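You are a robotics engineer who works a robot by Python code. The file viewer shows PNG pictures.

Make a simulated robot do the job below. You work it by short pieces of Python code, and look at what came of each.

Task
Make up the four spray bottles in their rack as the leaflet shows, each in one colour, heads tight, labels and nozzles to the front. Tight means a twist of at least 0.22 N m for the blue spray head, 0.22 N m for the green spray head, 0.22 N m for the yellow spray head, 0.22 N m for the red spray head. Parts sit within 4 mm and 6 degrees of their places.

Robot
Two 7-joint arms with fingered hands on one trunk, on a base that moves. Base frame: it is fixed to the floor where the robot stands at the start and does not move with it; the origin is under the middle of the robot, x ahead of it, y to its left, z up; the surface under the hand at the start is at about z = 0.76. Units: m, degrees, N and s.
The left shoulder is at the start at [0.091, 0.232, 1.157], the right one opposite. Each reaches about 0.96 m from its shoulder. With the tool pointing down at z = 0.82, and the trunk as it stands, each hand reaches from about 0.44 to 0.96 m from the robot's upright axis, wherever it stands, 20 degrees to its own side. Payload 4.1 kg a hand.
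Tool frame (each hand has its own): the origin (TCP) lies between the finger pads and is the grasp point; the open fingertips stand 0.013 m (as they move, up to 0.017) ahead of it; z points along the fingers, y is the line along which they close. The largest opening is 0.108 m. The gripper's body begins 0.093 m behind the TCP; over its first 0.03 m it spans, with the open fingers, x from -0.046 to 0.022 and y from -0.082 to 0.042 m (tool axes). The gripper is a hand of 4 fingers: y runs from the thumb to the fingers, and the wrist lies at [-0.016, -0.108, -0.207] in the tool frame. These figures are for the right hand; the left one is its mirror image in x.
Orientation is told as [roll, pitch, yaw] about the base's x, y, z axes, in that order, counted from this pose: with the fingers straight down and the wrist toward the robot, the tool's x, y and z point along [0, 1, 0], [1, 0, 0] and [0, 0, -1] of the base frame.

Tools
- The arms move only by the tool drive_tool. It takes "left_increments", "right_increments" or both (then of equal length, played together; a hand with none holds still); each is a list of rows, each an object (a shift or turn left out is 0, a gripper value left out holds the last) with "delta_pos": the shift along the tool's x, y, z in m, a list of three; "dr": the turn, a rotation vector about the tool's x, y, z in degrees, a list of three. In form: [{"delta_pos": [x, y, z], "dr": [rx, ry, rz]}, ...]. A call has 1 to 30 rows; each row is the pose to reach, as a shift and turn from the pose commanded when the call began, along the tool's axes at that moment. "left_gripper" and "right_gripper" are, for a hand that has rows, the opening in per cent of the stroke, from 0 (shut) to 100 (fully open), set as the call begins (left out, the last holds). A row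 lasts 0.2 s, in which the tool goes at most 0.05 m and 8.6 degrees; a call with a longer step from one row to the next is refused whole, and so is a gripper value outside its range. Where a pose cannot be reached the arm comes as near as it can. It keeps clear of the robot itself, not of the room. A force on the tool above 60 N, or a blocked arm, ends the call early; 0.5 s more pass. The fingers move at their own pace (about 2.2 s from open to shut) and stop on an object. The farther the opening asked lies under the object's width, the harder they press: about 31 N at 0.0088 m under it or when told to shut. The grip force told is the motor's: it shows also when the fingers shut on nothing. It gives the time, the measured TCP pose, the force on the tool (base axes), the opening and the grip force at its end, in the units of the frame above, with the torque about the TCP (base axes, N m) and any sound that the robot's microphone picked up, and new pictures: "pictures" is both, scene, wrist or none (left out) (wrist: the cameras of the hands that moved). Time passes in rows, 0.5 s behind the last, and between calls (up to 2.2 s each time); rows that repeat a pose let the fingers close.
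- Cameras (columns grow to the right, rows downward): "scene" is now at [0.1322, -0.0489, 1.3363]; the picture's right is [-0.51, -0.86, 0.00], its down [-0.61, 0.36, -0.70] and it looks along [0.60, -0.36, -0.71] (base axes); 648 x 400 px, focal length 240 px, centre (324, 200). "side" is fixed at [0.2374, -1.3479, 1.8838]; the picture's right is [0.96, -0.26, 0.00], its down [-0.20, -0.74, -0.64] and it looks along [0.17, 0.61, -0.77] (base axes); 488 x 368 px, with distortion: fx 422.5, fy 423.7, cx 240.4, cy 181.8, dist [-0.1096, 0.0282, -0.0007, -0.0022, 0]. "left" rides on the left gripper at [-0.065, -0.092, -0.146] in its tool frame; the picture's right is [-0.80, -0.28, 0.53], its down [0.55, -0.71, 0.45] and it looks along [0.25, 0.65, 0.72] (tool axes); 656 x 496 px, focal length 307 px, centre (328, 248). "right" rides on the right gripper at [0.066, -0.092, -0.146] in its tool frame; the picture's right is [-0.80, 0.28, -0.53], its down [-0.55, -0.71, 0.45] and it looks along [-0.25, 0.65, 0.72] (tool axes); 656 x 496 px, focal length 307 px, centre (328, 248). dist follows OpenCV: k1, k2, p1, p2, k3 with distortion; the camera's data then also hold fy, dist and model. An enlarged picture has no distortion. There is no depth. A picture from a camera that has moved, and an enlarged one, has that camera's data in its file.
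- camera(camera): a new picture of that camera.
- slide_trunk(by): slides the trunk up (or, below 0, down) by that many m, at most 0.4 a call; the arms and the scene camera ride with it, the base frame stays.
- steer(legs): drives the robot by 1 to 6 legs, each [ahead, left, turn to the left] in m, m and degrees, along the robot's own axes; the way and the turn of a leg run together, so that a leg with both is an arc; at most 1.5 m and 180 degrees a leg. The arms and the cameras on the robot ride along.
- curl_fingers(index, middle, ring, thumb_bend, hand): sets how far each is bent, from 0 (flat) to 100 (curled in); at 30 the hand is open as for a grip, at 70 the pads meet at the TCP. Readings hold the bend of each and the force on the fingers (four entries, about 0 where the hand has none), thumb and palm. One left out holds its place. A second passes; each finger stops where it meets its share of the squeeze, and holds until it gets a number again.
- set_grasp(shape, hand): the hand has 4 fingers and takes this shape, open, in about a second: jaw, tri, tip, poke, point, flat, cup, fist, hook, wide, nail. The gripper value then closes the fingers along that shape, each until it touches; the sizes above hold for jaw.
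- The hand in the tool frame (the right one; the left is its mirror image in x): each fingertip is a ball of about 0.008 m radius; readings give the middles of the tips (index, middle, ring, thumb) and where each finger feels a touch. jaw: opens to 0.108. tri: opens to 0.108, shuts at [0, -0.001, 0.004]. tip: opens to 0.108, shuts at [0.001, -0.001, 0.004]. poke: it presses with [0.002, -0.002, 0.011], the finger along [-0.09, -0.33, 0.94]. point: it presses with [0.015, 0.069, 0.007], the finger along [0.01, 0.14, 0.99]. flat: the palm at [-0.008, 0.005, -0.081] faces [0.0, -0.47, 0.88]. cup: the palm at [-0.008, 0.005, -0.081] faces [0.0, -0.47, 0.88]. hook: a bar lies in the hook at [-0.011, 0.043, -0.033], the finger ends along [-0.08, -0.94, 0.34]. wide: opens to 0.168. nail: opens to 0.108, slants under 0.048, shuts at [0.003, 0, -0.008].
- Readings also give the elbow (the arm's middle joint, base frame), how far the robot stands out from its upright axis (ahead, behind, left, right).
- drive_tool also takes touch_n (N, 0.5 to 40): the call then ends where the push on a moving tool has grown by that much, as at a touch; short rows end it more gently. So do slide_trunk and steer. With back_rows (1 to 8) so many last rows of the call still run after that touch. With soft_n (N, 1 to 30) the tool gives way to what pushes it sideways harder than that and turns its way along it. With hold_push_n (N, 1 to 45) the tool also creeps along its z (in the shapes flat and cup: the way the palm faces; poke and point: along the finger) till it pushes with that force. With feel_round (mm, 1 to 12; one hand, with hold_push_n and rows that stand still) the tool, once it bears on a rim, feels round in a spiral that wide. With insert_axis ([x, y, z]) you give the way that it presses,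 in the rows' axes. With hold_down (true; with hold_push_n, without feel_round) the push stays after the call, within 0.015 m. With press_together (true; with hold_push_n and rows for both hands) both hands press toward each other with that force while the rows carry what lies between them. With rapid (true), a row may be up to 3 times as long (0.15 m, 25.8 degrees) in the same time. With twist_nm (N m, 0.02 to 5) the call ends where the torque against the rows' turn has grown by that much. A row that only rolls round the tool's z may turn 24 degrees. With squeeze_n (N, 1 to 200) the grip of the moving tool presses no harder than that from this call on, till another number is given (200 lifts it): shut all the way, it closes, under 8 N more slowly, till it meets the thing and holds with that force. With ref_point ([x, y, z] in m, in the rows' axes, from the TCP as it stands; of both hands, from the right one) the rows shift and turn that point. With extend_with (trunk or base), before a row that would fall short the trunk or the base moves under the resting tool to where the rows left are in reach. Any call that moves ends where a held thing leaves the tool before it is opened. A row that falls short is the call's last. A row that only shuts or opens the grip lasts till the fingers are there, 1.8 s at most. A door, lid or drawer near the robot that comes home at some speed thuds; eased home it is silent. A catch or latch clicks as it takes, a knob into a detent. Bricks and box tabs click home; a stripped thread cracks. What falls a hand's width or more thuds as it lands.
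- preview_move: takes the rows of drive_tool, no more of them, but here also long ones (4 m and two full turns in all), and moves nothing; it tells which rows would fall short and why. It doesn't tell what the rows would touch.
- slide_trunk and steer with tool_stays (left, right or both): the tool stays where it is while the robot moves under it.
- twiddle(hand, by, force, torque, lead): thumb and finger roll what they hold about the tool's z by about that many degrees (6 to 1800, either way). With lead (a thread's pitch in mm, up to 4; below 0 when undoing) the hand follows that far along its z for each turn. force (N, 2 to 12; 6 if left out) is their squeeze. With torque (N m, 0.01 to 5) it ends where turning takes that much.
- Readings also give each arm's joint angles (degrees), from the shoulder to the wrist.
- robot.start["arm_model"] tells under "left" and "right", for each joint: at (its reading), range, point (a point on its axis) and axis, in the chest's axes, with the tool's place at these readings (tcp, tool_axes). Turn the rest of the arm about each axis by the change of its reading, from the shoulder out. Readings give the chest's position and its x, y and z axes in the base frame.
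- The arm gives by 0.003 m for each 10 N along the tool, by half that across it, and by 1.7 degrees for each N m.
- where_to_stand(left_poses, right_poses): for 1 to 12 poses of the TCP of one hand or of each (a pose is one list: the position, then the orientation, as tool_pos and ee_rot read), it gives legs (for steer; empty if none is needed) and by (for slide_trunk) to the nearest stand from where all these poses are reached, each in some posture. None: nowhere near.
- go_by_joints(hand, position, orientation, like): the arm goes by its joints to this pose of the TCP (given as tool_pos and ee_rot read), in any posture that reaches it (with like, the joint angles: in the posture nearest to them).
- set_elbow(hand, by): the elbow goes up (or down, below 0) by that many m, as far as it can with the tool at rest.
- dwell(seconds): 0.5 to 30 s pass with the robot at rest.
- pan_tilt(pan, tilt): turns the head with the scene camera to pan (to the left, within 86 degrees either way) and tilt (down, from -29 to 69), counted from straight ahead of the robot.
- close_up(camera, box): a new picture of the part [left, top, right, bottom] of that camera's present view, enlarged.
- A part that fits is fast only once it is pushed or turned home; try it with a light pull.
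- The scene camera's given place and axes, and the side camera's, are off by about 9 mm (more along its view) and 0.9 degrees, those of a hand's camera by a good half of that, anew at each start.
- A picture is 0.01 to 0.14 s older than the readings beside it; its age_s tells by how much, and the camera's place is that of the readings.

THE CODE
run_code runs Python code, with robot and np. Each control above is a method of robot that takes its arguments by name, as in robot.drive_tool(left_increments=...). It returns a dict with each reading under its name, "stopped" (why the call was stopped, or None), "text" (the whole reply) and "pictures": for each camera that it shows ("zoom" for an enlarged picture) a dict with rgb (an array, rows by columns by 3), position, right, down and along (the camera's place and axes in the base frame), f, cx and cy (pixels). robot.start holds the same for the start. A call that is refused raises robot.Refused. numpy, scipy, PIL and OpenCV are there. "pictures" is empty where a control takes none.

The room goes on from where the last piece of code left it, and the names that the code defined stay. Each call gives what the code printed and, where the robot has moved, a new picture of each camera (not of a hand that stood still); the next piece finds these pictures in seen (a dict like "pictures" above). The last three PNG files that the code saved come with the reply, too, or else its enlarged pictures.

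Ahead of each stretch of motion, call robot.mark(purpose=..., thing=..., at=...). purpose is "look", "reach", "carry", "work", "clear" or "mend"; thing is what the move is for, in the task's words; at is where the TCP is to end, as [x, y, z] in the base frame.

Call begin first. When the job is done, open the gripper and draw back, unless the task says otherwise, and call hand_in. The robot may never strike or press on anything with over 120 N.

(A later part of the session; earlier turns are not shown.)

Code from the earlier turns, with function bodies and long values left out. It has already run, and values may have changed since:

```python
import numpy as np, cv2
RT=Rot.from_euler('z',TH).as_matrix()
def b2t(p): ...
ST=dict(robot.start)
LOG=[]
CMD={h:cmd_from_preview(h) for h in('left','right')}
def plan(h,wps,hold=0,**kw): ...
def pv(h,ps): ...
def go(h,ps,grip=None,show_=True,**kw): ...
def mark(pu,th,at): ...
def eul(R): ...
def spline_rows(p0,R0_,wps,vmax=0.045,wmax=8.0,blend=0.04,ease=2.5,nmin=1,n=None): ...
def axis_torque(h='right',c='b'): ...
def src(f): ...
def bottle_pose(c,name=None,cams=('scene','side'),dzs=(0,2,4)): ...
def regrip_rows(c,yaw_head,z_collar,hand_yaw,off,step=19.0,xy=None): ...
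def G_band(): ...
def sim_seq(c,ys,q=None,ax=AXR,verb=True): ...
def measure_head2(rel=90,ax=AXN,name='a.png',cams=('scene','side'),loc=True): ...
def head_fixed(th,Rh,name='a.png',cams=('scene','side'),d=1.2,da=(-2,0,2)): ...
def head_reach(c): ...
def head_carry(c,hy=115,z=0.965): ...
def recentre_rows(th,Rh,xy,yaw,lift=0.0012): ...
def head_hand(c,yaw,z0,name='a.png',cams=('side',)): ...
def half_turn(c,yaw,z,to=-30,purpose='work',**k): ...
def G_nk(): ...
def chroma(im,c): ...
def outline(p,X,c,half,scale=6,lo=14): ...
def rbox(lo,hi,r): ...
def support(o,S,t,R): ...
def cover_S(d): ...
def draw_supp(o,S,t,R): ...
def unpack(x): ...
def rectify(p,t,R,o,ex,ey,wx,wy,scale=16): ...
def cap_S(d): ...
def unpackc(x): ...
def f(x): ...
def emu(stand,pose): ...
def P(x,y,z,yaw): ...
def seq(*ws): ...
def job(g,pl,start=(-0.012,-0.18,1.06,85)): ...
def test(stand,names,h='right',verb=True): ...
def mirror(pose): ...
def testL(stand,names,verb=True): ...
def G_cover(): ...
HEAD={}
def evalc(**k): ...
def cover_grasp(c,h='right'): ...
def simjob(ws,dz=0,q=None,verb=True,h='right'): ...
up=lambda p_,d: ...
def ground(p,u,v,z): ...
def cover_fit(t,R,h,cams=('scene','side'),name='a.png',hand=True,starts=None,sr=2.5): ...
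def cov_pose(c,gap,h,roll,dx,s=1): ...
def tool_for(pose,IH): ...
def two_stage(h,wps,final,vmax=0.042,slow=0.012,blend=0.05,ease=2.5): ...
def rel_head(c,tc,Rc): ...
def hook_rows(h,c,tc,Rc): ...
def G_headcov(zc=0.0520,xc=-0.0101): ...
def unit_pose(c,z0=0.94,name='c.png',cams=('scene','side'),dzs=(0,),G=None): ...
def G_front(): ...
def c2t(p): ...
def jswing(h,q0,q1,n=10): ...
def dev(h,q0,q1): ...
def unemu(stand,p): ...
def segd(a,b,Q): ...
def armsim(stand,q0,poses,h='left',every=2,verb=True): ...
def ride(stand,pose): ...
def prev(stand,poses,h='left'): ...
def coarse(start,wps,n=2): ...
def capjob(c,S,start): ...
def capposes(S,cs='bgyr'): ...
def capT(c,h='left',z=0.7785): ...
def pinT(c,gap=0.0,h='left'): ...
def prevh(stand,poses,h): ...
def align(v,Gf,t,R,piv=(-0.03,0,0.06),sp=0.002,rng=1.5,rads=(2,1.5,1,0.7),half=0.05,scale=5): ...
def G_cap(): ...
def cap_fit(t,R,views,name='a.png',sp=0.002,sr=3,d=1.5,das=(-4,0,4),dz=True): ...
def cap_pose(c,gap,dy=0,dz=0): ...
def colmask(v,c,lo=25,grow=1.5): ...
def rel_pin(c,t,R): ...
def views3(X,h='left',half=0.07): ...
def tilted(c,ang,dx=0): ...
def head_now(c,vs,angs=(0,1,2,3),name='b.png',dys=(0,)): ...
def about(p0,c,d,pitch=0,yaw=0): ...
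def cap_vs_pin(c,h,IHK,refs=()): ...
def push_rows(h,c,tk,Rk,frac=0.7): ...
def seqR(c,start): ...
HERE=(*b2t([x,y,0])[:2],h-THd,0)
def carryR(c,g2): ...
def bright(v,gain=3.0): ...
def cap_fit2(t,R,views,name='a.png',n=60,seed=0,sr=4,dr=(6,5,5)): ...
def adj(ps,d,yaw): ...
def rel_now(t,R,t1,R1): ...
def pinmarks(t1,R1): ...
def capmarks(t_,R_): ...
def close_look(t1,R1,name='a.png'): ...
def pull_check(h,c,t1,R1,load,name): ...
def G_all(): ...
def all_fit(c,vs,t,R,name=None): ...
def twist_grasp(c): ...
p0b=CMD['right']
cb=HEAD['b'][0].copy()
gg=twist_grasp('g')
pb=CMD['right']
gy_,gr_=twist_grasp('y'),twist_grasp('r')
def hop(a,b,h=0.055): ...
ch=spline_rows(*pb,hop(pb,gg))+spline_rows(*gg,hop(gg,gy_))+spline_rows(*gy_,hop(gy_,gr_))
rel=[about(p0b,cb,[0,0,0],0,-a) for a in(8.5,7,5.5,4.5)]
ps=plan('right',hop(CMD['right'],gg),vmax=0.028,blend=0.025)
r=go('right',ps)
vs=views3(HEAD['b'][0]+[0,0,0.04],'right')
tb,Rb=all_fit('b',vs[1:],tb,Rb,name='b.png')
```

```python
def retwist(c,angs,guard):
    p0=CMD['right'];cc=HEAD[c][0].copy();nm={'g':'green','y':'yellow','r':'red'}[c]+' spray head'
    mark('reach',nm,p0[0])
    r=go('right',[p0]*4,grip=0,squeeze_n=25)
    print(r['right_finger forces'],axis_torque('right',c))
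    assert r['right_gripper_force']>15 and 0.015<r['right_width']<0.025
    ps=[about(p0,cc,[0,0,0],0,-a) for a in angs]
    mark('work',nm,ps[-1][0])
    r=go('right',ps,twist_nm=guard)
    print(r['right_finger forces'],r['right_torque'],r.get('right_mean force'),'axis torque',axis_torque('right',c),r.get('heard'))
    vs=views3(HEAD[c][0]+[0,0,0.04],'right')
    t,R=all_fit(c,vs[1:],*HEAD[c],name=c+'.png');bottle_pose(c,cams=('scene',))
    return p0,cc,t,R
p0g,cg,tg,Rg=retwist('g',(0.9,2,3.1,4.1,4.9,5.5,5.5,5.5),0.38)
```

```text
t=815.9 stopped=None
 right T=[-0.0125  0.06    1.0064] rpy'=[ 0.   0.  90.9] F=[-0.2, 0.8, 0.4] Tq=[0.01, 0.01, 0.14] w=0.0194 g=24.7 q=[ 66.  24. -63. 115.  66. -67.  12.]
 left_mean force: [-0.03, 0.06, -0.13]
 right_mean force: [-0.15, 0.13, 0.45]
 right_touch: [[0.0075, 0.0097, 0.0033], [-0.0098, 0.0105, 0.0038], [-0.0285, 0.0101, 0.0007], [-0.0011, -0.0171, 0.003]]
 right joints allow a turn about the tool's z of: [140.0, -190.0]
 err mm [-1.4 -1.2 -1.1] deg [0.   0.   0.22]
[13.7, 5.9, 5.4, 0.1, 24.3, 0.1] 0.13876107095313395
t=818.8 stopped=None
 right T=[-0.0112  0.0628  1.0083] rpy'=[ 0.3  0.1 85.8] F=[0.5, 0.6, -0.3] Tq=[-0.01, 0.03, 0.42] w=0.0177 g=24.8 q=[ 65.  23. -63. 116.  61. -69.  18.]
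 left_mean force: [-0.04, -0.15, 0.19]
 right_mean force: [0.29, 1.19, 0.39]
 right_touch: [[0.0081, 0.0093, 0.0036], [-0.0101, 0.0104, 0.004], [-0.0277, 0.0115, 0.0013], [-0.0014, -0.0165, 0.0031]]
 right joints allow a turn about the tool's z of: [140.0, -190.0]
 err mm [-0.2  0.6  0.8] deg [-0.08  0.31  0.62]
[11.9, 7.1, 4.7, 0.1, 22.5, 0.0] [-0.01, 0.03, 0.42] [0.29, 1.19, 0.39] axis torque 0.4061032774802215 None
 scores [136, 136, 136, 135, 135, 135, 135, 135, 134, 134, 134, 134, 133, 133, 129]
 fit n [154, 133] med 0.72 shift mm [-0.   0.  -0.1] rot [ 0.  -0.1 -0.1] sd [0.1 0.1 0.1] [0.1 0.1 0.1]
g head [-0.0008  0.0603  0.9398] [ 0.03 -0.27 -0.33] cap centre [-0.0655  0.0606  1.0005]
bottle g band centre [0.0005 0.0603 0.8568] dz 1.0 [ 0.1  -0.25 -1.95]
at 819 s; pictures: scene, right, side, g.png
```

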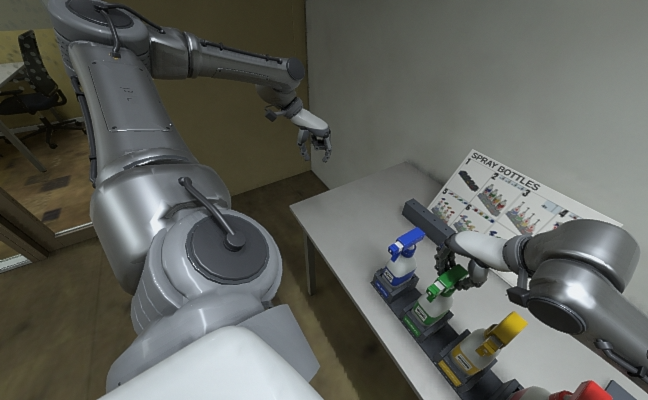

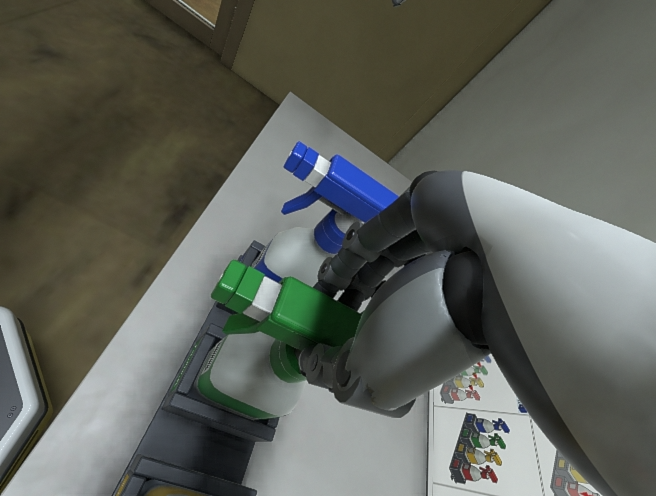

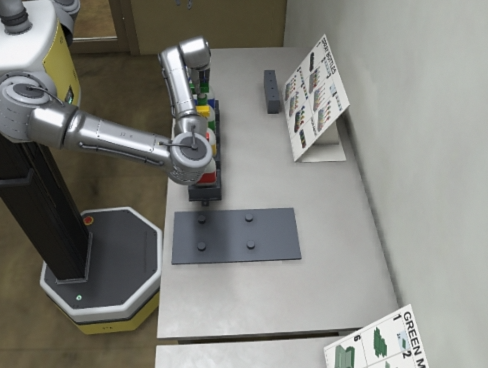

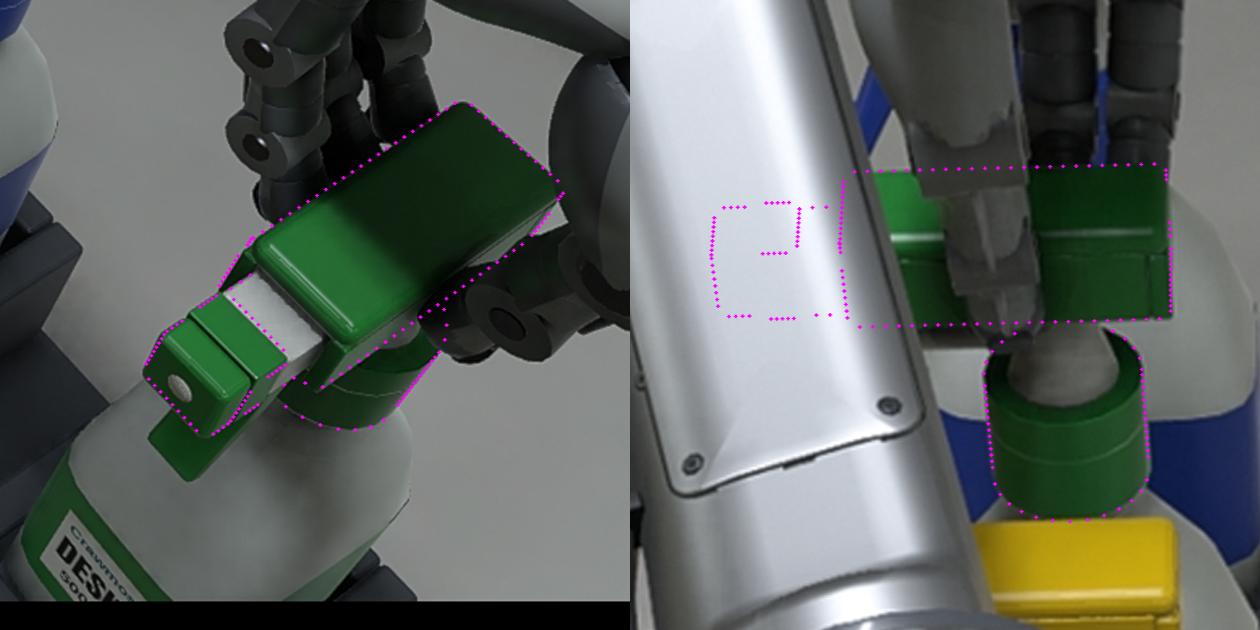

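```python
for L in LOG:
    if 'right_tool_pos' not in L: continue
    for h in('right','left'):
        p=b2t(np.array(L[h+'_tool_pos']));tq=L[h+'_torque']
        if abs(tq[2])>0.12 and abs(p[0])<0.09 and 0.95<p[2]<1.05 and abs(p[1])<0.25:
            print(L['t'],h,p.round(3),np.round(L[h+'_ee_rot'],1),'Tq',tq,'F',L.get(h+'_mean force',L[h+'_wrist_force']),L[h+'_shape'],L[h+'_gripper_force'],(L['stopped'] or '')[:70])
```

```text
222.2 right [-0.     0.181  1.003] [  0.1   0.  -37.4] Tq [0.0, 0.02, 0.14] F [0.4, -0.1, 0.2] jaw 16.1 stopped in row 24 (right hand): the torque grew by the amount asked; t
225.1 right [0.    0.181 1.003] [ -0.2  -0.1 -44. ] Tq [0.07, 0.0, 0.2] F [-1.0, -0.6, 0.0] jaw 24.9 stopped in row 4 (right hand): the torque grew by the amount asked; th
228.2 right [-0.     0.181  1.003] [ -0.3  -0.5 -48.5] Tq [0.01, 0.04, 0.33] F [-0.95, -1.36, 3.01] jaw 25.3 
229.2 right [-0.001  0.181  1.003] [ -0.3  -0.5 -48.5] Tq [0.03, 0.02, 0.34] F [-0.4, -1.9, 3.6] jaw 25.6 
337.4 right [-0.011  0.182  1.004] [ 0.1  0.3 77.8] Tq [-0.06, -0.03, 0.23] F [-0.6, -0.6, -0.2] jaw 25.1 stopped in row 18 (right hand): the torque grew by the amount asked; t
339.4 right [-0.013  0.183  1.004] [-0.3  0.1 72.3] Tq [-0.1, -0.04, 0.35] F [-0.1, -1.4, 0.0] jaw 24.5 stopped in row 5 (right hand): the torque grew by the amount asked; th
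412.3 right [-0.009  0.063  1.003] [ 0.   0.2 74. ] Tq [-0.08, 0.0, 0.28] F [0.0, -0.2, 0.9] jaw 25.0 stopped in row 18 (right hand): the torque grew by the amount asked; t
478.3 right [-0.011 -0.056  1.003] [ 0.1  0.2 72.2] Tq [-0.04, 0.03, 0.27] F [0.1, -0.8, -0.2] jaw 25.1 stopped in row 21 (right hand): the torque grew by the amount asked; t
542.4 right [-0.013 -0.177  1.003] [ 0.1  0.1 72.9] Tq [0.0, 0.06, 0.28] F [0.8, 0.9, -0.6] jaw 25.1 stopped in row 19 (right hand): the torque grew by the amount asked; t
592.3 right [-0.014  0.184  1.015] [ 1.4 -0.1 77.2] Tq [0.0, -0.06, 0.36] F [0.3, 0.4, 0.9] jaw 24.7 stopped in row 6 (right hand): the torque grew by the amount asked; th
803.7 right [-0.012  0.181  1.008] [ 0.4  0.2 77. ] Tq [0.03, 0.0, 0.33] F [0.06, 1.66, 2.54] jaw 25.1 
806.4 right [-0.011  0.182  1.008] [ 0.2 -0.1 74.4] Tq [-0.04, 0.01, 0.39] F [-0.26, -0.11, 0.61] jaw 24.7 
809.6 right [-0.011  0.181  1.008] [ 0.1  0.3 72.6] Tq [0.02, 0.04, 0.49] F [0.17, 1.32, -0.12] jaw 25.3 
815.9 right [-0.013  0.06   1.006] [ 0.   0.  78.4] Tq [0.01, 0.01, 0.14] F [-0.15, 0.13, 0.45] jaw 24.7 
818.8 right [-0.011  0.063  1.008] [ 0.3  0.1 73.3] Tq [-0.01, 0.03, 0.42] F [0.29, 1.19, 0.39] jaw 24.8
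at 819 s; pictures: none, as the robot has not moved
```

```python
def release_hop(c,p0,cc,angs,nxt):
    NM={'b':'blue','g':'green','y':'yellow','r':'red'}
    rel=[about(p0,cc,[0,0,0],0,-a) for a in angs]
    mark('clear',NM[c]+' spray head',up(rel[-1],0.04)[0])
    r=go('right',rel,grip=46)
    assert r['right_width']>0.045 and max(r['right_finger forces'])<1
    if nxt:
        g_=twist_grasp(nxt);g_=(g_[0]+RT@[0.001,0.001,0.0005],g_[1])
        ps=plan('right',hop(CMD['right'],g_),vmax=0.028,blend=0.025)
        mark('reach',NM[nxt]+' spray head',g_[0])
        r=go('right',ps);print(r['right_finger forces'],r.get('heard'))
        for k in(c,nxt):
            vs=views3(HEAD[k][0]+[0,0,0.04],'right')
            HEAD[k]=all_fit(k,vs[1:],*HEAD[k],name=k+'.png');bottle_pose(k,cams=('scene',))
HEAD['b']=(tb,Rb)
release_hop('g',p0g,cg,(4.5,3,1.5,0.8),'y')
```

```text
t=820.1 stopped=None
 right T=[-0.0108  0.0611  1.007 ] rpy'=[ 0.2 -0.1 89.8] F=[-0.2, -0.3, 0.5] Tq=[-0.02, 0.01, 0.02] w=0.0455 g=0.1 q=[ 66.  24. -63. 116.  65. -68.  13.]
 right joints allow a turn about the tool's z of: [140.0, -190.0]
 err mm [ 0.3 -0.2 -0.5] deg [ 0.1   0.2  -0.08]
t=822.5 stopped=None
 right T=[-0.009  -0.0574  1.0086] rpy'=[ 0.1 -0.  91.1] F=[0.6, -0.3, -0.7] Tq=[-0.01, 0.05, 0.02] w=0.0475 g=0.1 q=[ 58.  40. -57. 128.  72. -68.   6.]
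 right joints allow a turn about the tool's z of: [140.0, -190.0]
 err mm [ 0.4 -0.1  0.6] deg [-0.    0.1   0.02]
[0.0, 0.1, 0.0, 0.1, 0.0, 0.0] None
 scores [114, 113, 113, 113, 112, 112, 112, 112, 112, 112, 112, 111, 111, 111, 110]
 fit n [167, 72] med 0.82 shift mm [-0.1 -0.   0.1] rot [-0.  -0.1  0. ] sd [0.1 0.1 0.1] [0.1 0.1 0.1]
g head [-0.0014  0.0611  0.9403] [-0.05 -0.14  1.  ] cap centre [-0.0659  0.06    1.0012]
bottle g band centre [0.0002 0.0609 0.8567] dz 0.9 [-0.06 -0.07 -0.87]
 scores [150, 145, 145, 145, 144, 144, 144, 144, 144, 144, 144, 144, 144, 143, 143]
 fit n [154, 125] med 0.72 shift mm [ 0.  -0.1 -0.1] rot [ 0.  -0.1  0.2] sd [0.1 0.  0.1] [0.1 0.1 0.1]
y head [ 0.0008 -0.0589  0.9396] [ 0.05 -0.15  0.66] cap centre [-0.0638 -0.0597  1.0004]
bottle y band centre [ 0.0012 -0.059   0.8576] dz 1.8 [-0.   -0.13  0.13]
at 822 s; pictures: scene, right, side, g.png, y.png
```

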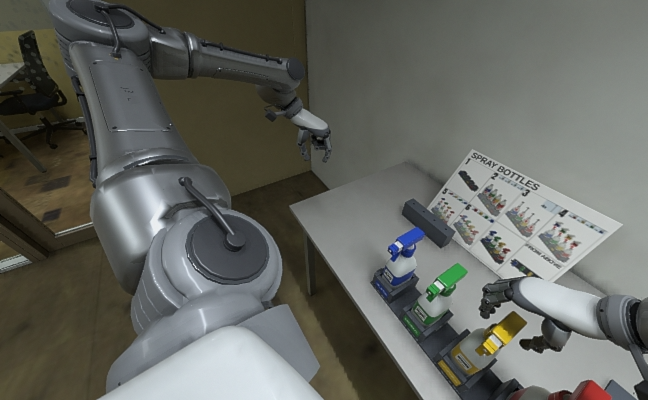

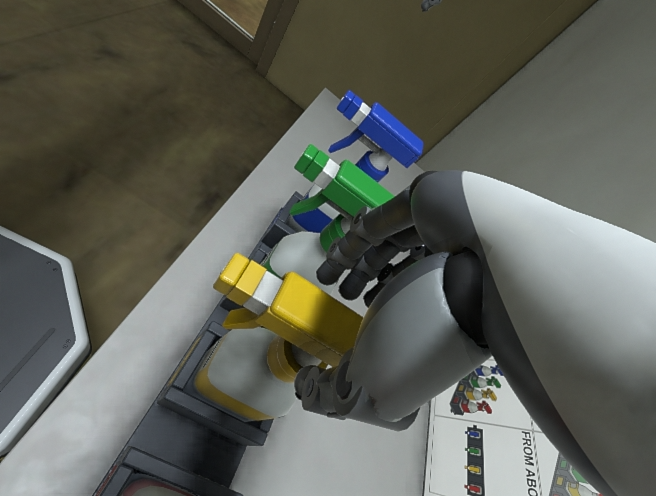

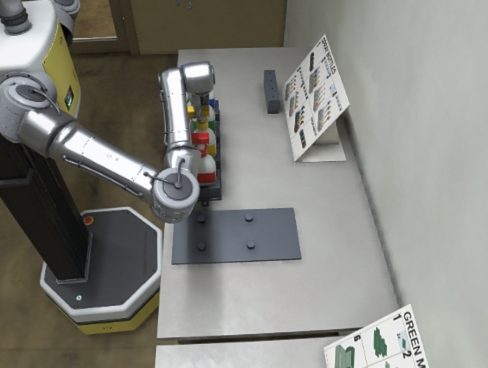

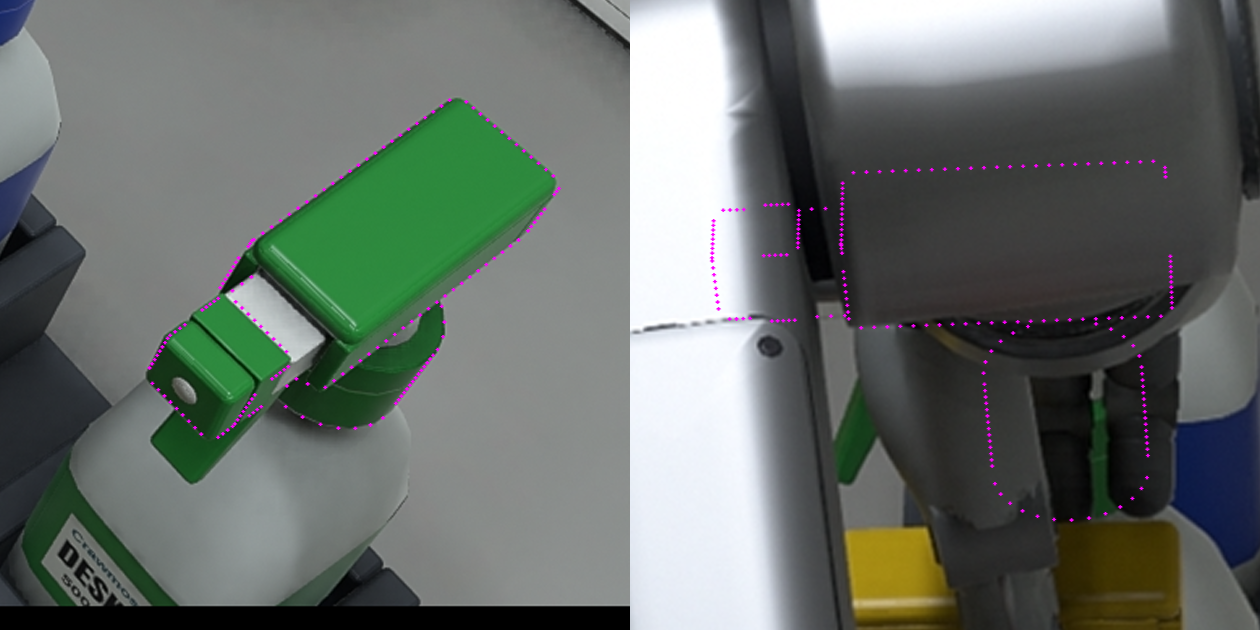

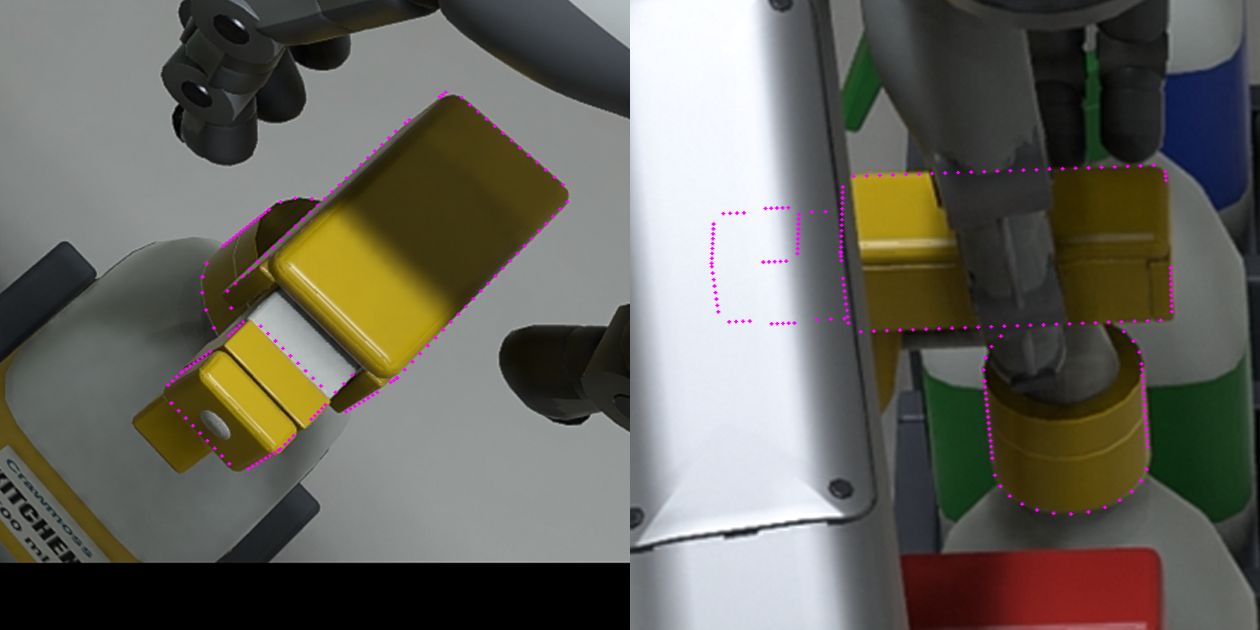

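```python
p0y,cy_,ty,Ry_=retwist('y',(1,2.2,3.4,4.5,5.3,5.9,5.9,5.9),0.38)
```

```text
t=824.8 stopped=None
 right T=[-0.0087 -0.0573  1.0087] rpy'=[ 0.1 -0.  91.1] F=[0.6, -0.5, 0.1] Tq=[-0.03, 0.05, 0.03] w=0.0183 g=24.9 q=[ 58.  40. -57. 128.  72. -68.   6.]
 left_mean force: [0.01, -0.01, 0.05]
 right_mean force: [-0.27, -0.08, 0.18]
 right_touch: [[0.0102, 0.0119, 0.0041], [-0.0099, 0.0109, 0.0032], [-0.0276, 0.0115, 0.0003], [-0.0011, -0.0158, 0.0037]]
 right joints allow a turn about the tool's z of: [140.0, -190.0]
 err mm [ 0.6 -0.1  0.7] deg [-0.    0.1   0.02]
[13.9, 6.0, 4.0, 0.0, 23.9, 0.1] 0.03175109234392798
t=827.7 stopped=None
 right T=[-0.0091 -0.0572  1.0086] rpy'=[ 0.  -0.1 85.7] F=[0.1, -1.4, 2.0] Tq=[0.0, 0.03, 0.35] w=0.0182 g=25.1 q=[ 58.  39. -58. 129.  67. -68.  12.]
 left_mean force: [-0.08, 0.19, 0.05]
 right_mean force: [-0.47, -0.89, 2.25]
 right_touch: [[0.0085, 0.0107, 0.0045], [-0.0089, 0.0114, 0.0039], [-0.0268, 0.0121, -0.0012], [-0.0005, -0.0158, 0.0032]]
 right joints allow a turn about the tool's z of: [130.0, -200.0]
 err mm [-0.  -1.   0.6] deg [ 0.1  -0.01  0.52]
[11.3, 6.0, 5.3, 0.0, 23.6, 0.0] [0.0, 0.03, 0.35] [-0.47, -0.89, 2.25] axis torque 0.3594041382911685 None
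 scores [141, 141, 141, 140, 140, 140, 140, 140, 139, 139, 137, 135, 135, 131, 112]
 fit n [128, 158] med 0.76 shift mm [ 0.   0.  -0.1] rot [ 0. -0.  0.] sd [0.1 0.1 0.1] [0.1 0.1 0.1]
y head [ 0.0002 -0.0592  0.9396] [ 0.06 -0.08 -1.28] cap centre [-0.0643 -0.0578  1.0005]
bottle y band centre [ 0.0009 -0.0594  0.857 ] dz 1.3 [ 0.02 -0.13 -1.73]
at 828 s; pictures: scene, right, side, y.png
```

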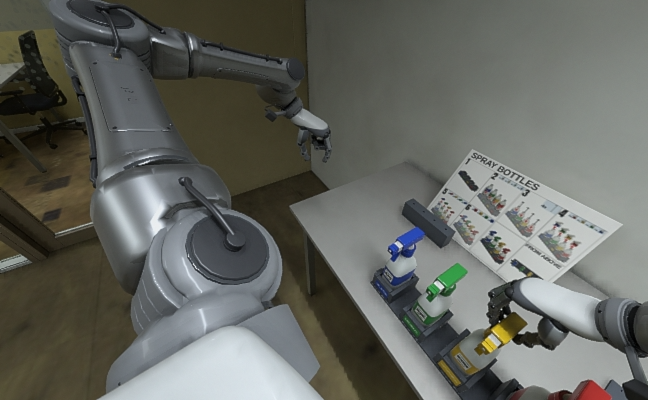

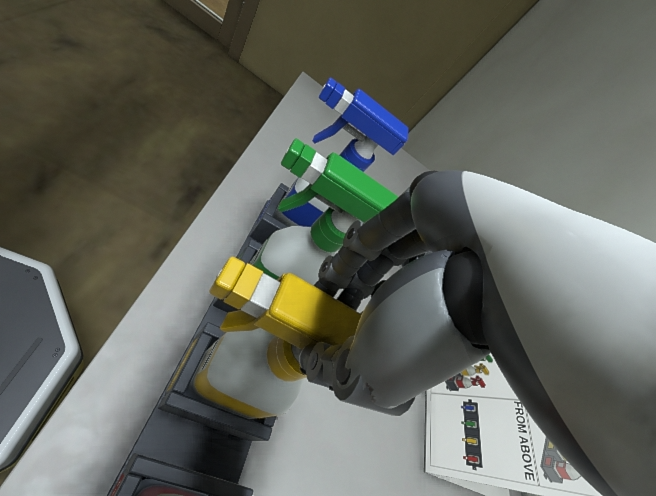

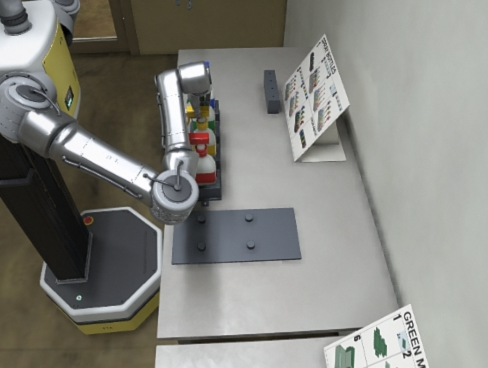

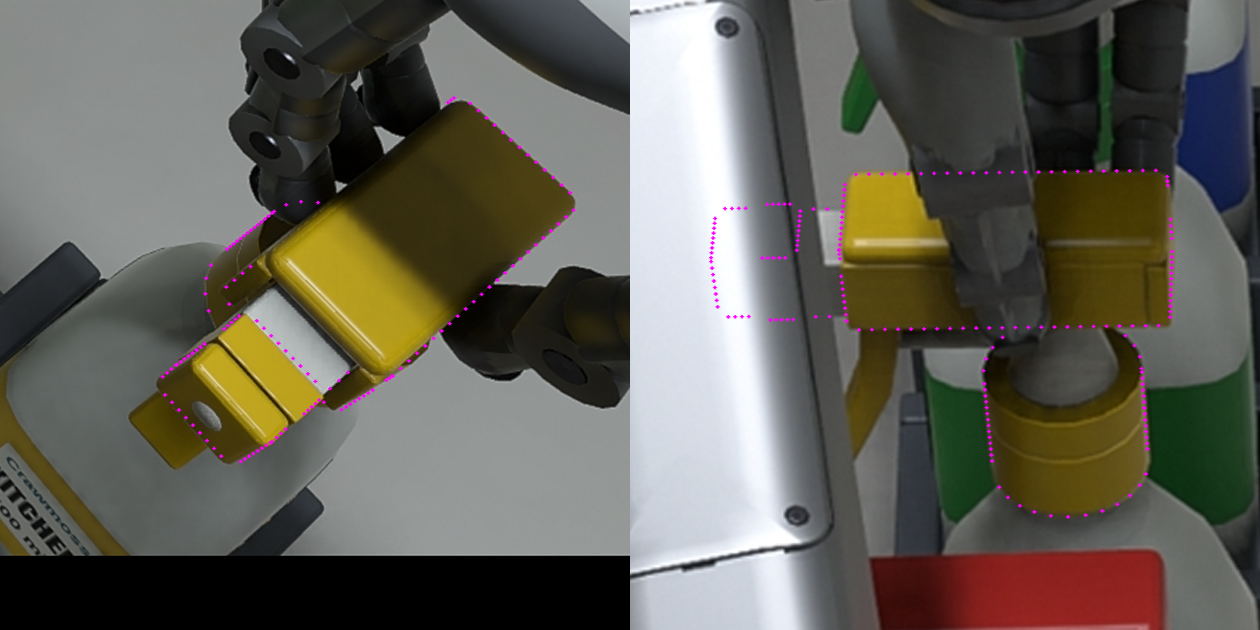

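```python
release_hop('y',p0y,cy_,(4.5,3,1.5,0.8),'r')
```

```text
t=829.0 stopped=None
 right T=[-0.0093 -0.058   1.0083] rpy'=[ 0.2 -0.  90.2] F=[0.6, -0.7, -0.5] Tq=[0.0, 0.0, 0.02] w=0.0455 g=0.1 q=[ 58.  40. -58. 128.  71. -68.   7.]
 right joints allow a turn about the tool's z of: [140.0, -200.0]
 err mm [ 0.  -0.8  0.3] deg [-0.    0.2  -0.08]
t=831.2 stopped=None
 right T=[-0.0099 -0.1784  1.009 ] rpy'=[ 0.2 -0.  90.2] F=[0.9, -0.5, 0.2] Tq=[0.0, -0.03, -0.01] w=0.0482 g=0.1 q=[ 50.  57. -49. 135.  81. -65.  -5.]
 right joints allow a turn about the tool's z of: [70.0, -200.0]
 err mm [ 0.4 -0.6  1. ] deg [-0.    0.2  -0.39]
[0.0, 0.0, 0.1, 0.1, 0.0, 0.0] None
 scores [71, 71, 71, 71, 70, 70, 70, 70, 69, 69, 69, 68, 61, 60, 59]
 fit n [134, 24] med 0.91 shift mm [-0.1  0.  -0. ] rot [ 0.  -0.1 -0.1] sd [0.2 0.1 0.2] [0.1 0.1 0.1]
y head [-0.0008 -0.0593  0.94  ] [ 0.05 -0.17 -0.72] cap centre [-0.0654 -0.0585  1.0008]
bottle y band centre [ 0.0007 -0.0594  0.8566] dz 0.9 [ 0.03 -0.1  -1.17]
 scores [116, 116, 116, 116, 116, 116, 115, 115, 115, 115, 115, 115, 115, 112, 90]
 fit n [57, 173] med 0.71 shift mm [-0.   0.  -0.1] rot [ 0.  -0.1 -0.1] sd [0.1 0.1 0.1] [0.1 0.1 0.2]
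r head [-0.0007 -0.18    0.9394] [ 0.09 -0.12  0.34] cap centre [-0.0652 -0.1805  1.0003]
Traceback (most recent call last):
  File "code111", line 14, in bottle_pose
    t,R=multifit(Gf,vs,X,RT.copy(),[(0,0,dz,0,0,0) for dz in dzs],piv=(0,0,zc),sp=(0.001,0.001,0.003),sr=(0.7,0.7,2),rads=(2,1.5,1,0.7),name=name,half=0.06,scale=4,ctr=(0,0,zc))
        ~~~~~~~~^^^^^^^^^^^^^^^^^^^^^^^^^^^^^^^^^^^^^^^^^^^^^^^^^^^^^^^^^^^^^^^^^^^^^^^^^^^^^^^^^^^^^^^^^^^^^^^^^^^^^^^^^^^^^^^^^^^^^^^^^^^^^^^^^^^^^^^^^^^^^^^^^^^^^^^^^^^^^^^^^
  File "code43", line 22, in multifit
    with contextlib.redirect_stdout(io.StringIO()):a,b=fit6(G,views,ti,Ri,piv=piv,**kw)
                                                       ~~~~^^^^^^^^^^^^^^^^^^^^^^^^^^^^
  File "code34", line 32, in fit6
    r=f(x);J=np.stack([(f(x+1e-6*np.eye(6)[i])-r)/1e-6 for i in range(6)],1);w=0.3/(1+(r/(1.5*max(1,rad)))**2);pr=1/np.r_[sp,sr]**2
  File "code34", line 30, in f
    t,R=pose(x);return np.concatenate([((proj(p,L@R.T+t)-e['x'])*e['n']).sum(1)/e['sig'] for p,L,e in obs])
                       ~~~~~~~~~~~~~~^^^^^^^^^^^^^^^^^^^^^^^^^^^^^^^^^^^^^^^^^^^^^^^^^^^^^^^^^^^^^^^^^^^^^^
ValueError: need at least one array to concatenate
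at 831 s; pictures: scene, right, side, y.png, r.png
```

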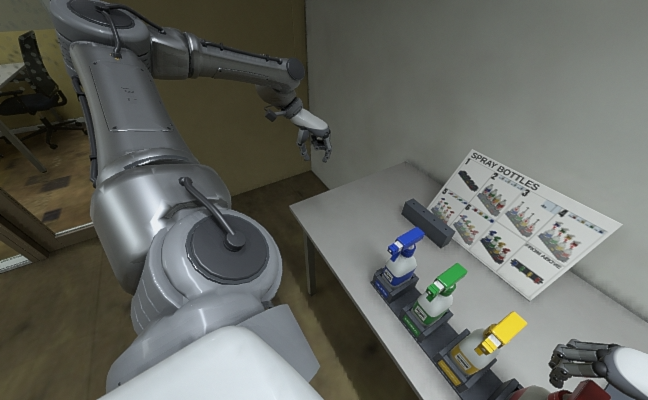

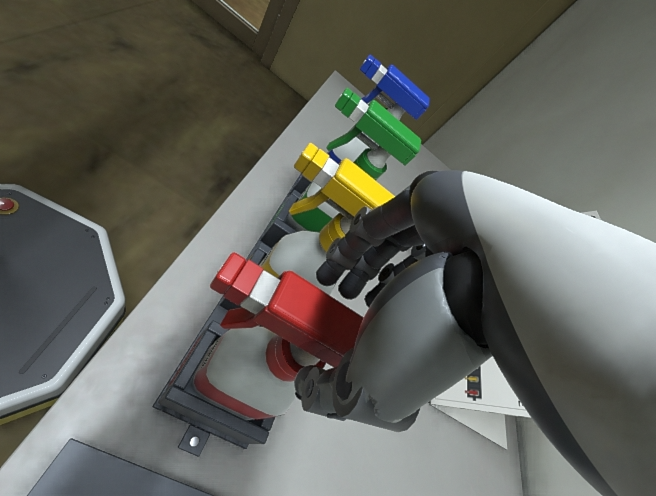

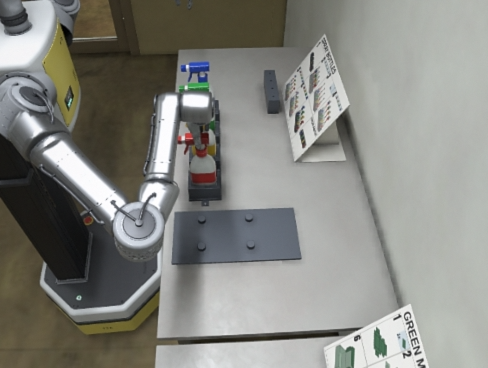

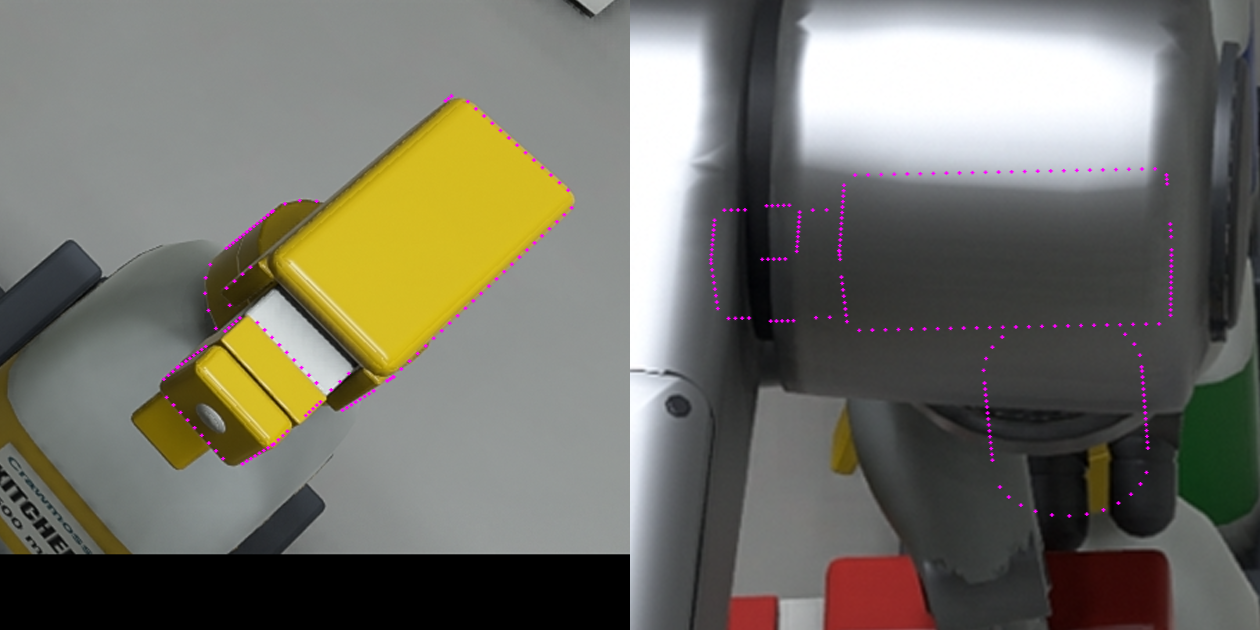

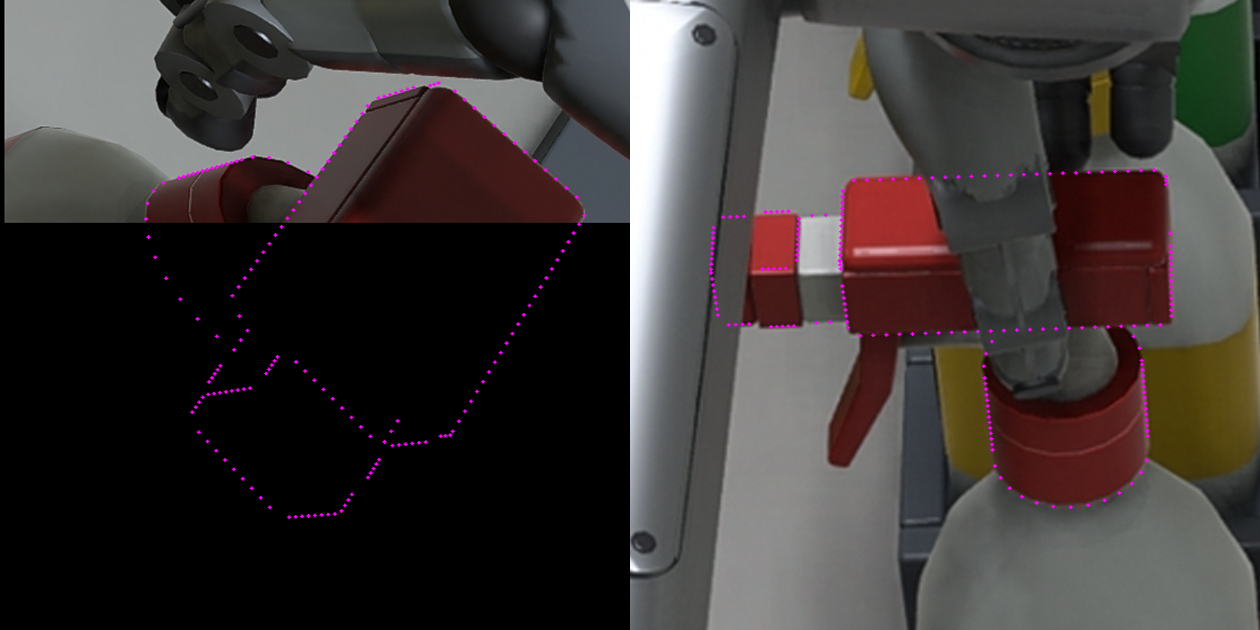

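```python
p0r=CMD['right'];cr_=HEAD['r'][0].copy()
mark('reach','red spray head',p0r[0])
r=go('right',[p0r]*4,grip=0,squeeze_n=25)
print(r['right_finger forces'],axis_torque('right','r'))
assert r['right_gripper_force']>15 and 0.015<r['right_width']<0.025
ps=[about(p0r,cr_,[0,0,0],0,-a) for a in(1,2.1,3.2,4.2,5,5.5,5.5,5.5)]
mark('work','red spray head',ps[-1][0])
r=go('right',ps,twist_nm=0.38)
print(r['right_finger forces'],r['right_torque'],r.get('right_mean force'),'axis torque',axis_torque('right','r'),r.get('heard'))
vs=views3(HEAD['r'][0]+[0,0,0.04],'right')
tr,Rr=all_fit('r',vs,*HEAD['r'],name='r.png')
```

```text
t=833.3 stopped=None
 right T=[-0.0098 -0.1788  1.0092] rpy'=[ 0.2  0.1 90.4] F=[-0.2, -0.5, 0.5] Tq=[0.02, 0.03, 0.02] w=0.0167 g=25.9 q=[ 50.  57. -49. 135.  82. -65.  -5.]
 left_mean force: [-0.2, 0.05, 0.07]
 right_mean force: [0.14, 0.16, 0.12]
 right_touch: [[0.0079, 0.0108, 0.0057], [-0.0083, 0.0097, 0.0037], [-0.0273, 0.0086, -0.0001], [-0.0012, -0.0168, 0.0032]]
 right joints allow a turn about the tool's z of: [70.0, -200.0]
 err mm [ 0.5 -1.   1.2] deg [-0.1   0.2  -0.19]
[13.9, 6.3, 5.1, 0.0, 25.1, 0.1] 0.017829901620608716
t=836.2 stopped=None
 right T=[-0.0112 -0.1788  1.008 ] rpy'=[ 0.3  0.2 85.7] F=[-0.3, 1.3, 2.4] Tq=[0.01, 0.03, 0.21] w=0.0161 g=25.0 q=[ 49.  57. -50. 136.  77. -65.   1.]
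 left_mean force: [0.2, 0.18, -0.18]
 right_mean force: [0.62, 1.02, 2.09]
 right_touch: [[0.0087, 0.0094, 0.0057], [-0.0092, 0.0112, 0.004], [-0.0272, 0.0116, 0.0], [-0.0012, -0.0172, 0.0037]]
 right joints allow a turn about the tool's z of: [30.0, -200.0]
 err mm [-1.1 -1.9  0. ] deg [-0.18  0.32  0.61]
[13.4, 7.8, 4.4, 0.0, 24.3, 0.0] [0.01, 0.03, 0.21] [0.62, 1.02, 2.09] axis torque 0.19572022017606053 None
 scores [148, 148, 148, 148, 148, 148, 147, 147, 147, 147, 147, 146, 146, 145, 145]
 fit n [105, 45, 173] med 0.79 shift mm [ 0.   0.  -0.1] rot [ 0.1 -0.1 -0.2] sd [0.1 0.1 0.1] [0.1 0.1 0.1]
r head [-0.0012 -0.1801  0.9394] [ 0.12 -0.09 -1.41] cap centre [-0.0657 -0.1786  1.0003]
at 836 s; pictures: scene, right, side, r.png
```

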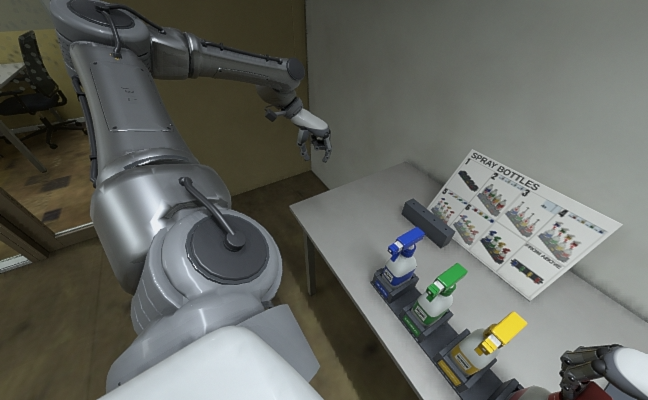

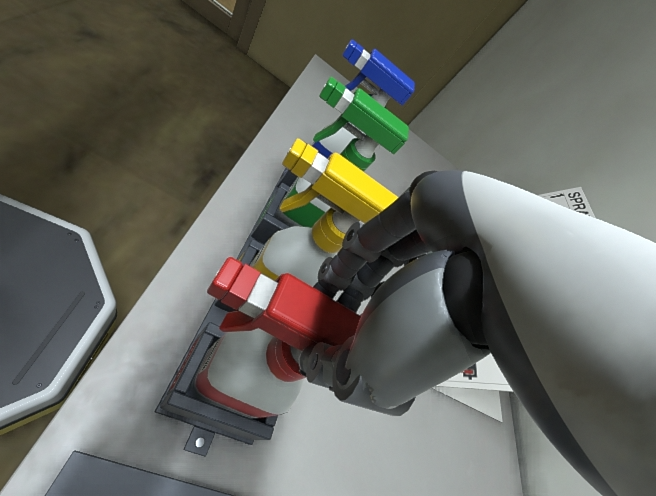

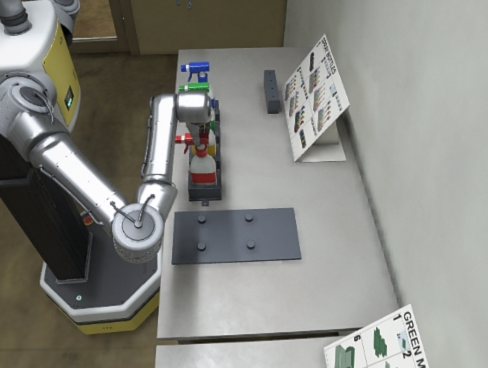

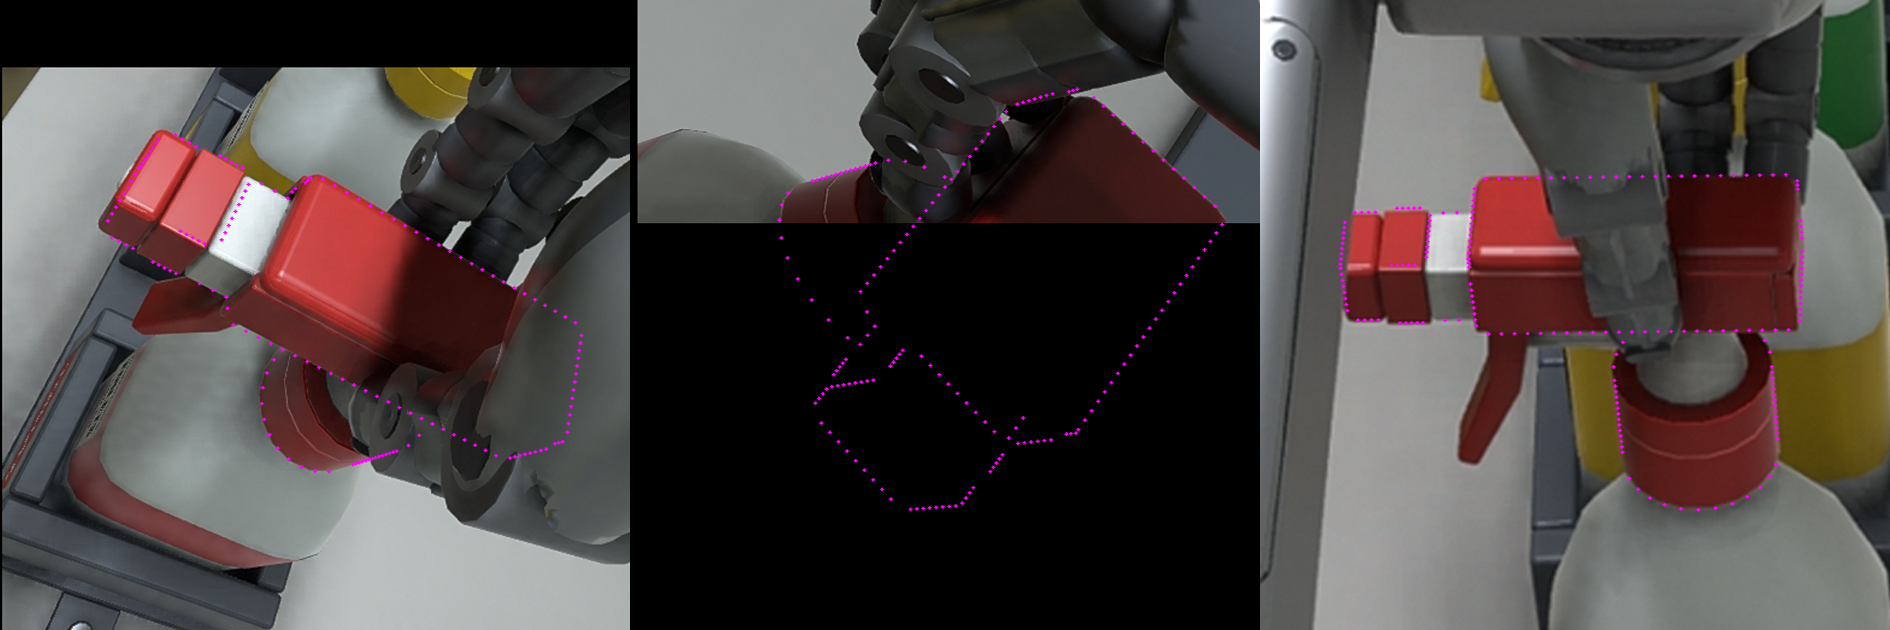

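```python
ps=[about(p0r,cr_,[0,0,0],0,-a) for a in(6.1,6.8,7.4,7.8,8,8,8)]
r=go('right',ps,twist_nm=0.2)
print(r['right_finger forces'],r['right_torque'],r.get('right_mean force'),'axis torque',axis_torque('right','r'),r.get('heard'))
vs=views3(HEAD['r'][0]+[0,0,0.04],'right')
tr,Rr=all_fit('r',vs,tr,Rr,name='r.png')
try:bottle_pose('r',cams=('side','right'))
except Exception as e:print(e)
```

```text
t=838.1 stopped=None
 right T=[-0.0101 -0.1772  1.0083] rpy'=[ 0.2  0.1 83.4] F=[0.2, -0.5, 2.1] Tq=[0.02, 0.01, 0.26] w=0.0155 g=25.1 q=[ 49.  57. -50. 137.  75. -65.   4.]
 left_mean force: [0.4, -0.01, -0.04]
 right_mean force: [0.08, 0.25, 2.52]
 right_touch: [[0.0108, 0.0088, 0.0049], [-0.0106, 0.0114, 0.0037], [-0.028, 0.0115, 0.0001], [-0.0016, -0.0169, 0.0033]]
 right joints allow a turn about the tool's z of: [30.0, -200.0]
 err mm [-0.1 -0.7  0.3] deg [-0.07  0.21  0.81]
[12.9, 8.0, 5.0, 0.1, 25.7, 0.1] [0.02, 0.01, 0.26] [0.08, 0.25, 2.52] axis torque 0.25704930525128133 None
 scores [157, 157, 157, 156, 156, 156, 156, 155, 155, 155, 155, 155, 155, 154, 150]
 fit n [114, 50, 183] med 0.74 shift mm [ 0.   0.1 -0.1] rot [ 0.1 -0.1 -0.1] sd [0.1 0.1 0.1] [0.1 0.1 0.1]
r head [-0.0016 -0.1795  0.9395] [ 0.16 -0.22 -1.03] cap centre [-0.0662 -0.1785  1.0003]
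bottle r band centre [ 0.0009 -0.1803  0.8563] dz 0.6 [-0.03  0.13 -1.2 ]
at 838 s; pictures: scene, side, r.png
```

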